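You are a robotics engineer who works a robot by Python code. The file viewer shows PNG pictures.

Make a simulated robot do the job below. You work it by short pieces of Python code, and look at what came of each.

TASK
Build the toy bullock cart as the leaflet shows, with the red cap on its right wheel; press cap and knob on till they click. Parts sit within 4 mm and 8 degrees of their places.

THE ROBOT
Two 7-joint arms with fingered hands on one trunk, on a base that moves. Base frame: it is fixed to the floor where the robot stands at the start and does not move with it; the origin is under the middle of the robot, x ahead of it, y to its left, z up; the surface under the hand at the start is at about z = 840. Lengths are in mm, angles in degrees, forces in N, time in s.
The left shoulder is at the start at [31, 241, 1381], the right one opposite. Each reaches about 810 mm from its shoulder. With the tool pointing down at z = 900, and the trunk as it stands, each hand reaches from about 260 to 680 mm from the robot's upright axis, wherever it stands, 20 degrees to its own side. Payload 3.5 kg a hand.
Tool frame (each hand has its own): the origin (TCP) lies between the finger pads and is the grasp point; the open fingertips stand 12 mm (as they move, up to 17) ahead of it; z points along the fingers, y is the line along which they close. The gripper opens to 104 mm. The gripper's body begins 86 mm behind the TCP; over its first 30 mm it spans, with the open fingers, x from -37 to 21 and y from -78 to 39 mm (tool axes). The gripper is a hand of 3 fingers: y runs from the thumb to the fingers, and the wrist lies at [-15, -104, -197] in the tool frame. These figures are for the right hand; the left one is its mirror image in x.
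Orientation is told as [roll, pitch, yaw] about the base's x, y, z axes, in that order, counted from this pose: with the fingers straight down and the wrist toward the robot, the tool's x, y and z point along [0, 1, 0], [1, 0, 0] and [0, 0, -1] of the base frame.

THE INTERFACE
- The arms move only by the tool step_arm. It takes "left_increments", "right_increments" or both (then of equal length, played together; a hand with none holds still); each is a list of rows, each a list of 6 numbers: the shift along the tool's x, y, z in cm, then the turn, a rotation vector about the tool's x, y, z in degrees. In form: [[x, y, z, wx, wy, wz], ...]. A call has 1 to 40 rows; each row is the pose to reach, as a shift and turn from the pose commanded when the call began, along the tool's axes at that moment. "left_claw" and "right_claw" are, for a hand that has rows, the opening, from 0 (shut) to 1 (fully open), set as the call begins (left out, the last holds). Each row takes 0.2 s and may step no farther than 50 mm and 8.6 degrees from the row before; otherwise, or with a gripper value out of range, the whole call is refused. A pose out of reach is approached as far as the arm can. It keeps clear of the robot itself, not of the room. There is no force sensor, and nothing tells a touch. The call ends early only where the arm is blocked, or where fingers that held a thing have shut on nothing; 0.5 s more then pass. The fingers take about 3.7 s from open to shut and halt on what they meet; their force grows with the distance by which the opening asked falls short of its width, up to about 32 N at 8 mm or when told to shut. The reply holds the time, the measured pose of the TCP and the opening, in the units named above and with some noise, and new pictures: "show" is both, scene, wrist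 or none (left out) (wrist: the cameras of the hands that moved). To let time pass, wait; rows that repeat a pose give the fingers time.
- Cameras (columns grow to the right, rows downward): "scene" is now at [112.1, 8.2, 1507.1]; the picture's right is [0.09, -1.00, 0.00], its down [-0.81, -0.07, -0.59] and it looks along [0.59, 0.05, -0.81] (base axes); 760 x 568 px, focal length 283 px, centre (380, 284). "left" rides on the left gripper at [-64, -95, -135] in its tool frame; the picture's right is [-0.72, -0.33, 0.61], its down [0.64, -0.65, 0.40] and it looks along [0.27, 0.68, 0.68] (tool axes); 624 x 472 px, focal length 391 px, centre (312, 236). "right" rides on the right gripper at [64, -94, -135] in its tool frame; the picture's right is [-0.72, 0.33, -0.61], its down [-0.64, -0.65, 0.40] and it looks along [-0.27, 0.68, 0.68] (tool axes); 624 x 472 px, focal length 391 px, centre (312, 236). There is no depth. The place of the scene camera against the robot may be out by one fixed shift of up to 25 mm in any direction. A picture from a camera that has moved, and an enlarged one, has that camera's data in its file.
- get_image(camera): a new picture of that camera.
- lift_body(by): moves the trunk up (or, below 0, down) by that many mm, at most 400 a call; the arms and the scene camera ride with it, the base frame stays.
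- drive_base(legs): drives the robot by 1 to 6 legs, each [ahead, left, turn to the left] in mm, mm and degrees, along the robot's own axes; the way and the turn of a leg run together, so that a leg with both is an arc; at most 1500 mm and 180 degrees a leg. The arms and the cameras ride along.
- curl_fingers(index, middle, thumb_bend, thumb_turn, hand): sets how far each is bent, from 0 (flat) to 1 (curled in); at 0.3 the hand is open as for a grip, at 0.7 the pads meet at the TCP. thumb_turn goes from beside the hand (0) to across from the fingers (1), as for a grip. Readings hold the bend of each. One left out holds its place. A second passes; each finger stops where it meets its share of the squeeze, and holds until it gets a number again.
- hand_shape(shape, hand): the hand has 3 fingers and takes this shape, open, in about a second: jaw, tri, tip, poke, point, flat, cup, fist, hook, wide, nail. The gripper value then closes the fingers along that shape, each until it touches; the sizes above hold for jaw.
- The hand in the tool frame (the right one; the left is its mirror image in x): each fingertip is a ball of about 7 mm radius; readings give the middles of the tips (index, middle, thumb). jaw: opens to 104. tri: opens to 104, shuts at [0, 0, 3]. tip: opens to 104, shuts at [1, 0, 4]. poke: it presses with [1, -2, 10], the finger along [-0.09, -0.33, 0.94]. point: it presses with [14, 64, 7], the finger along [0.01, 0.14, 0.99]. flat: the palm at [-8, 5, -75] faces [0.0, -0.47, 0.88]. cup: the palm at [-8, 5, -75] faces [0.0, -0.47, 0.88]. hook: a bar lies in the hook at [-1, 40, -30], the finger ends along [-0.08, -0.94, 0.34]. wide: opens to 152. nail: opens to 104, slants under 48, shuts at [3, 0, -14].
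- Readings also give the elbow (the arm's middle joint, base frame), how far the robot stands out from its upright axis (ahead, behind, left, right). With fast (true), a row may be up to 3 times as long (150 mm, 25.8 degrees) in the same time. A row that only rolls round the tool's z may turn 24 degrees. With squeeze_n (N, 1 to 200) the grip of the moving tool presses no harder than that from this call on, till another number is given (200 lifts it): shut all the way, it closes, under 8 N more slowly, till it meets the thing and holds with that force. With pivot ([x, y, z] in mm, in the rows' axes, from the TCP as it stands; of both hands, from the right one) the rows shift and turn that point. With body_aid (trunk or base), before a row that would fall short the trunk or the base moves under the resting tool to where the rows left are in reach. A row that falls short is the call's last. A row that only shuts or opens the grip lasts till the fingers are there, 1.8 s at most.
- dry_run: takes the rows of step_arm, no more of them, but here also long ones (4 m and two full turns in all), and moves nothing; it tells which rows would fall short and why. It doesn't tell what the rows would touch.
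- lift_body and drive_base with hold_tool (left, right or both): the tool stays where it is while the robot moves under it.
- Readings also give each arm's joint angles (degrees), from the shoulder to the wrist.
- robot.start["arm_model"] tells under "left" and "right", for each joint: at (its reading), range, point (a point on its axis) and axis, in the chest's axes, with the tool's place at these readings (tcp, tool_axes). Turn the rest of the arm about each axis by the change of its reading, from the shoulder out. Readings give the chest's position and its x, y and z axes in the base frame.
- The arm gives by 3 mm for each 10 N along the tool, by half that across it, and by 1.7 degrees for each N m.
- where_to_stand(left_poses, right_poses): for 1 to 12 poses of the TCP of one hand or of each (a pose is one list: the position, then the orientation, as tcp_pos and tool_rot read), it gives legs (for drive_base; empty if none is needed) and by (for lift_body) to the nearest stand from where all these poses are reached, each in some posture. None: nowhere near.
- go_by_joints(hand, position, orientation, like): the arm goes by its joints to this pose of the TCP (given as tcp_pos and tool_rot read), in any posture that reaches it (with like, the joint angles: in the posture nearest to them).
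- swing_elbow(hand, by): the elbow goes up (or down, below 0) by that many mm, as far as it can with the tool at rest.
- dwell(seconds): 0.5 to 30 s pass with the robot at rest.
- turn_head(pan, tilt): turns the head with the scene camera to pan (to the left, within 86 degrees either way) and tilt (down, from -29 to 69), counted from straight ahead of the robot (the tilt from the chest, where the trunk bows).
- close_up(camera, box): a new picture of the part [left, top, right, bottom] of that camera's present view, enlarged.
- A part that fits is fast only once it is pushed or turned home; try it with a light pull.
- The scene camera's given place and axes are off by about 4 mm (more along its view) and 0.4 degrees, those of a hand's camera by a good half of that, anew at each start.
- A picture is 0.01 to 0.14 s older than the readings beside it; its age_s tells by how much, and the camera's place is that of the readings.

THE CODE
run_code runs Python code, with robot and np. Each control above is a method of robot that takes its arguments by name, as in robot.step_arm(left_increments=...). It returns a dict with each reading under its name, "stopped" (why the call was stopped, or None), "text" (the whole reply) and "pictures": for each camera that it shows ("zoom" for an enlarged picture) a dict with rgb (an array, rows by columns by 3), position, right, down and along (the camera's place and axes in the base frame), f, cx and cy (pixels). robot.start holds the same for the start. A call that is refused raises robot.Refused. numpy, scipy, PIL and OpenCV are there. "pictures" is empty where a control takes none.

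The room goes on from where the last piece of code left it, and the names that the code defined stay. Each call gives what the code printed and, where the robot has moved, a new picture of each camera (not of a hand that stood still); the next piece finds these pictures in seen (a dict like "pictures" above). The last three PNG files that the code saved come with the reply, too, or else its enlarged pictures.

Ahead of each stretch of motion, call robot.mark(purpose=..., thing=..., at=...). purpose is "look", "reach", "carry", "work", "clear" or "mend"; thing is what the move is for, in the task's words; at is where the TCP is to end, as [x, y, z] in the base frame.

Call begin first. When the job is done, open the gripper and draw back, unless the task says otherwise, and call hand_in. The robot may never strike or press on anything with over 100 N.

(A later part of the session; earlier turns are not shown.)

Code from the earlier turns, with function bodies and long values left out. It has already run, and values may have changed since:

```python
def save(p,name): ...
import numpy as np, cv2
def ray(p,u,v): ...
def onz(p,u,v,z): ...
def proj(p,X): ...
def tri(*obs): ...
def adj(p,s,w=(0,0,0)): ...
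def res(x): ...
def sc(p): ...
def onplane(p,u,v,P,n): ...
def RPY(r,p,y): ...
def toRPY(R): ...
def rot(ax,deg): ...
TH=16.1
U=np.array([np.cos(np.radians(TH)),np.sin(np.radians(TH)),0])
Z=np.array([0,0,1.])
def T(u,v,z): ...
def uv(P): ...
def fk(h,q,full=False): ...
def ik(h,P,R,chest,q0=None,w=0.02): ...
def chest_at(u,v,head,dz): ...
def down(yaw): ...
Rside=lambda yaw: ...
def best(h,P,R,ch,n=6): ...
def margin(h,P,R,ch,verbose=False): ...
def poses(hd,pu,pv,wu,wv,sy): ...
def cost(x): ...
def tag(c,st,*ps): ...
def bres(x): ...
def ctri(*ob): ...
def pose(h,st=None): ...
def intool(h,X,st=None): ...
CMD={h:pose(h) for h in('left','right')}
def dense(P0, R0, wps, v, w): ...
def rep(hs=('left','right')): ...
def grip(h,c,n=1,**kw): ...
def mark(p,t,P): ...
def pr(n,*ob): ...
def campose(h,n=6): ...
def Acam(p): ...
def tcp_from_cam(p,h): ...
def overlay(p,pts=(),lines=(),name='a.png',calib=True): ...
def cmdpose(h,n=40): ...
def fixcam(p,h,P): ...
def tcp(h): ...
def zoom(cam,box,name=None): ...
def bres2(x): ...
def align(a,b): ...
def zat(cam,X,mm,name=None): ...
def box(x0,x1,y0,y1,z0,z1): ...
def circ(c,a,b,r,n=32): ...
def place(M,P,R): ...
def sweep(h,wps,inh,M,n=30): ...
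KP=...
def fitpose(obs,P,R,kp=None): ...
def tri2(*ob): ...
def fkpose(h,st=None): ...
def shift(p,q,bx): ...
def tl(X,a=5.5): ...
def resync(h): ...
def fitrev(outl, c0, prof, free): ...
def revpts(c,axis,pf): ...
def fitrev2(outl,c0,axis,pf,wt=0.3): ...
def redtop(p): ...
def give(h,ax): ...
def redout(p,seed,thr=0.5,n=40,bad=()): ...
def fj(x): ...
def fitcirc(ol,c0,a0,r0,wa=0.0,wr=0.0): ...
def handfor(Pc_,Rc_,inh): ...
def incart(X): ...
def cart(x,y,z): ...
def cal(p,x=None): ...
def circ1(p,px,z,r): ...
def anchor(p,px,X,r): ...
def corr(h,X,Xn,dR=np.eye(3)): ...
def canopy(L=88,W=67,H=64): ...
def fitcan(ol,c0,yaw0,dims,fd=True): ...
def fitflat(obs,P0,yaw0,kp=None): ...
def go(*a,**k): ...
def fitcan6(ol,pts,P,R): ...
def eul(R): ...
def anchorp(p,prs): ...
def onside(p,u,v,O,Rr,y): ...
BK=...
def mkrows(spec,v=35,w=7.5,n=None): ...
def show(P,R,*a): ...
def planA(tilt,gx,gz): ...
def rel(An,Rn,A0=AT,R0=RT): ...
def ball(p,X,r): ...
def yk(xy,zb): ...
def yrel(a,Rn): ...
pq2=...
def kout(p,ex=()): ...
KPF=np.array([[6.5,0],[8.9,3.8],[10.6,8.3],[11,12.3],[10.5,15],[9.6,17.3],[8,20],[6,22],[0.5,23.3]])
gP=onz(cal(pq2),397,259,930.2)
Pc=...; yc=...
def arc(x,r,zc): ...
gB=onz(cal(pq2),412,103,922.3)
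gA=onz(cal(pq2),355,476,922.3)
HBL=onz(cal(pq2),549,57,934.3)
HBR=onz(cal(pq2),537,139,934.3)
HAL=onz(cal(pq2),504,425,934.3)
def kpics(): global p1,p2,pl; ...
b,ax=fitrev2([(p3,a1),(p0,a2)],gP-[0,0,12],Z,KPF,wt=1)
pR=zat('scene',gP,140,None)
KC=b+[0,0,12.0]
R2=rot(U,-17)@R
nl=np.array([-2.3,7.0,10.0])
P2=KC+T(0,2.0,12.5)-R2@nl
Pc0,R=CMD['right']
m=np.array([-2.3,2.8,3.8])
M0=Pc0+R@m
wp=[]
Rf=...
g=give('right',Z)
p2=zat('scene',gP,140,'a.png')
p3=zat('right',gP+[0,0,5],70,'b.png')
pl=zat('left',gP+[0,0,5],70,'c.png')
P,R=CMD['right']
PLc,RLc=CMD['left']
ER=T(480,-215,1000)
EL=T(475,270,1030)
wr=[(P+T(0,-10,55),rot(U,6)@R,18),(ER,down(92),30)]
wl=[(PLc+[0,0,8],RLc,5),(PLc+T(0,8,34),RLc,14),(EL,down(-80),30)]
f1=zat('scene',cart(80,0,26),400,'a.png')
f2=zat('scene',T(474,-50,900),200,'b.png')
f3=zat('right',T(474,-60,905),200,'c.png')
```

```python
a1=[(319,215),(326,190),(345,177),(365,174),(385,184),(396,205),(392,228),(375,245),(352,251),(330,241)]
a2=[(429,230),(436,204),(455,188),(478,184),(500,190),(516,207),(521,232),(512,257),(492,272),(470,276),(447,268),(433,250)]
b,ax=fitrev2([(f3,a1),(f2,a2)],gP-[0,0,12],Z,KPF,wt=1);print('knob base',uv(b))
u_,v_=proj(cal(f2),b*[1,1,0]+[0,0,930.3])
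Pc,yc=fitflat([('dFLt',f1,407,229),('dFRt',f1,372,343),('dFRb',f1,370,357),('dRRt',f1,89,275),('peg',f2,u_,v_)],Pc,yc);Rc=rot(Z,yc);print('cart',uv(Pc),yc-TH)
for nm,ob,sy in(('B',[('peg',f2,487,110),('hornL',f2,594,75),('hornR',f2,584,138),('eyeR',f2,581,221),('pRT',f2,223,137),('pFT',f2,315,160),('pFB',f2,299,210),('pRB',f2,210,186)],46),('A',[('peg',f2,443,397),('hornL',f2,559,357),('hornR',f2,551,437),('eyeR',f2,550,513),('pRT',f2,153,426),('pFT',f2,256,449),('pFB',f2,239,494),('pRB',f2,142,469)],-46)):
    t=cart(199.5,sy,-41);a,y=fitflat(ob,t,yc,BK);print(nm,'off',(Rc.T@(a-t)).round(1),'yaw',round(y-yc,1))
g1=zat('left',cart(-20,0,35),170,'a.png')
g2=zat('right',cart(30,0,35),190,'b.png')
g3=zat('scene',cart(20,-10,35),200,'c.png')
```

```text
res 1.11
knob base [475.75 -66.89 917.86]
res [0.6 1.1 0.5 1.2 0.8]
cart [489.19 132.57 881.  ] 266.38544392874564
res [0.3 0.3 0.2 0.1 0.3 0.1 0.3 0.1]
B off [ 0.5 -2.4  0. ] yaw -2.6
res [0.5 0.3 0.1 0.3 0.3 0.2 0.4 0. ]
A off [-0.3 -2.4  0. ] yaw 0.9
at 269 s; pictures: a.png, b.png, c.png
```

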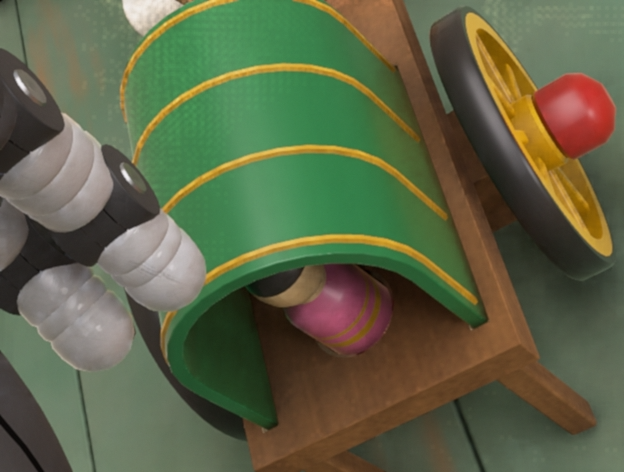

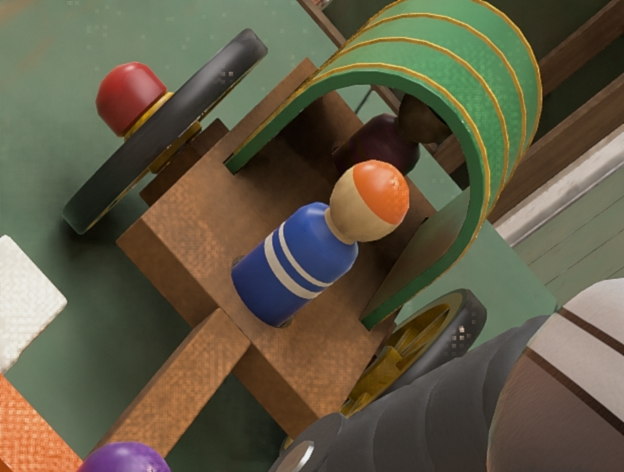

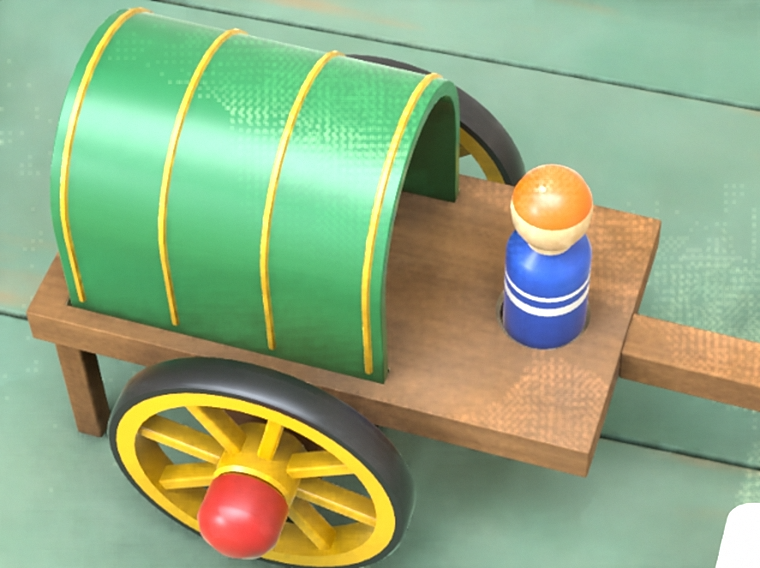

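```python
f4=zat('scene',T(474,-66,920),150,'a.png')
for nm,bx in(('pole',(40,190,290,370)),('pole end',(425,305,450,380)),('B peg',(392,85,435,120)),('B horns',(510,40,570,200)),('B patch',(50,128,200,240)),('A horns',(465,405,525,565)),('A peg',(333,455,378,492)),('yoke end',(350,35,470,85))):
    d,c_=shift(pq2,f4,bx);cx,cy=(bx[0]+bx[2])/2,(bx[1]+bx[3])/2
    print(nm,d,c_,(Rc.T@(onz(cal(f4),cx+d[0],cy+d[1],915)-onz(cal(pq2),cx,cy,915))).round(1))
print('before: B',(Rc.T@(gB-gP)).round(1),'A',(Rc.T@(gA-gP)).round(1))
c,_=fitrev([(f2,a2)],gP,KPF+[0,917.9],[]);print('knob',(Rc.T@(c-gP*[1,1,0])).round(1))
anchorp(g2,[(cart(*KP['dFRt']),148,205),(cart(85.5,7,26.3),252,338),(cart(85.5,-7,26.3),220,307),(cart(*KP['dRRt']),307,57)])
X,e=ctri((g2,370,201),(g3,552,208));print('blue head',(Rc.T@(X-Pc)).round(1),e)
f5=zat('left',T(474,-50,905),170,'b.png')
```

```text
pole [ 1 -2] 0.94 [0.  0.5 0. ]
pole end [ 0 -8] 0.76 [-0.2  1.8  0. ]
B peg [ 1 -2] 0.88 [0.1 0.5 0. ]
B horns [ 0 -2] 0.99 [-0.1  0.4  0. ]
B patch [ 1 -2] 0.99 [0.  0.5 0. ]
A horns [ 0 -5] 0.97 [-0.1  1.1  0. ]
A peg [ 1 -6] 0.9 [0.  1.3 0. ]
yoke end [ 0 -8] 0.89 [-0.3  2.1  0. ]
before: B [ 0.1 46.6 -7.9] A [ -0.7 -45.9  -7.9]
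res 0.31 [[6.5, 917.9], [8.9, 921.7], [10.6, 926.2], [11.0, 930.2], [10.5, 932.9], [9.6, 935.2], [8.0, 937.9], [6.0, 939.9], [0.5, 941.2]]
knob [0.1 2.  0. ]
right bias [-0.9 -8.2  2.7] [3.3, 0.3, 1.4, 1.9]
blue head [62.2  0.7 69. ] [0.3, 0.3]
at 269 s; pictures: a.png, b.png
```

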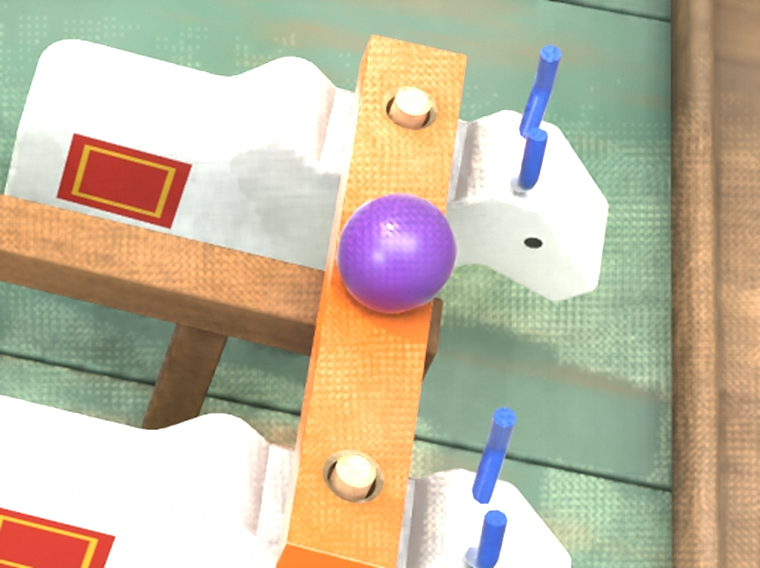

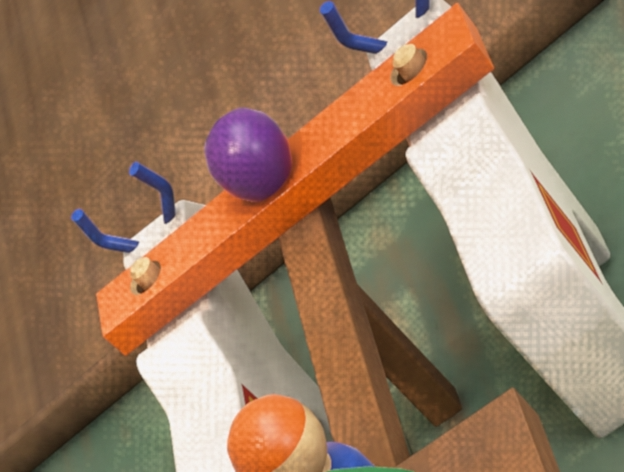

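Request:
hand_in()

```text
Handed in.
```

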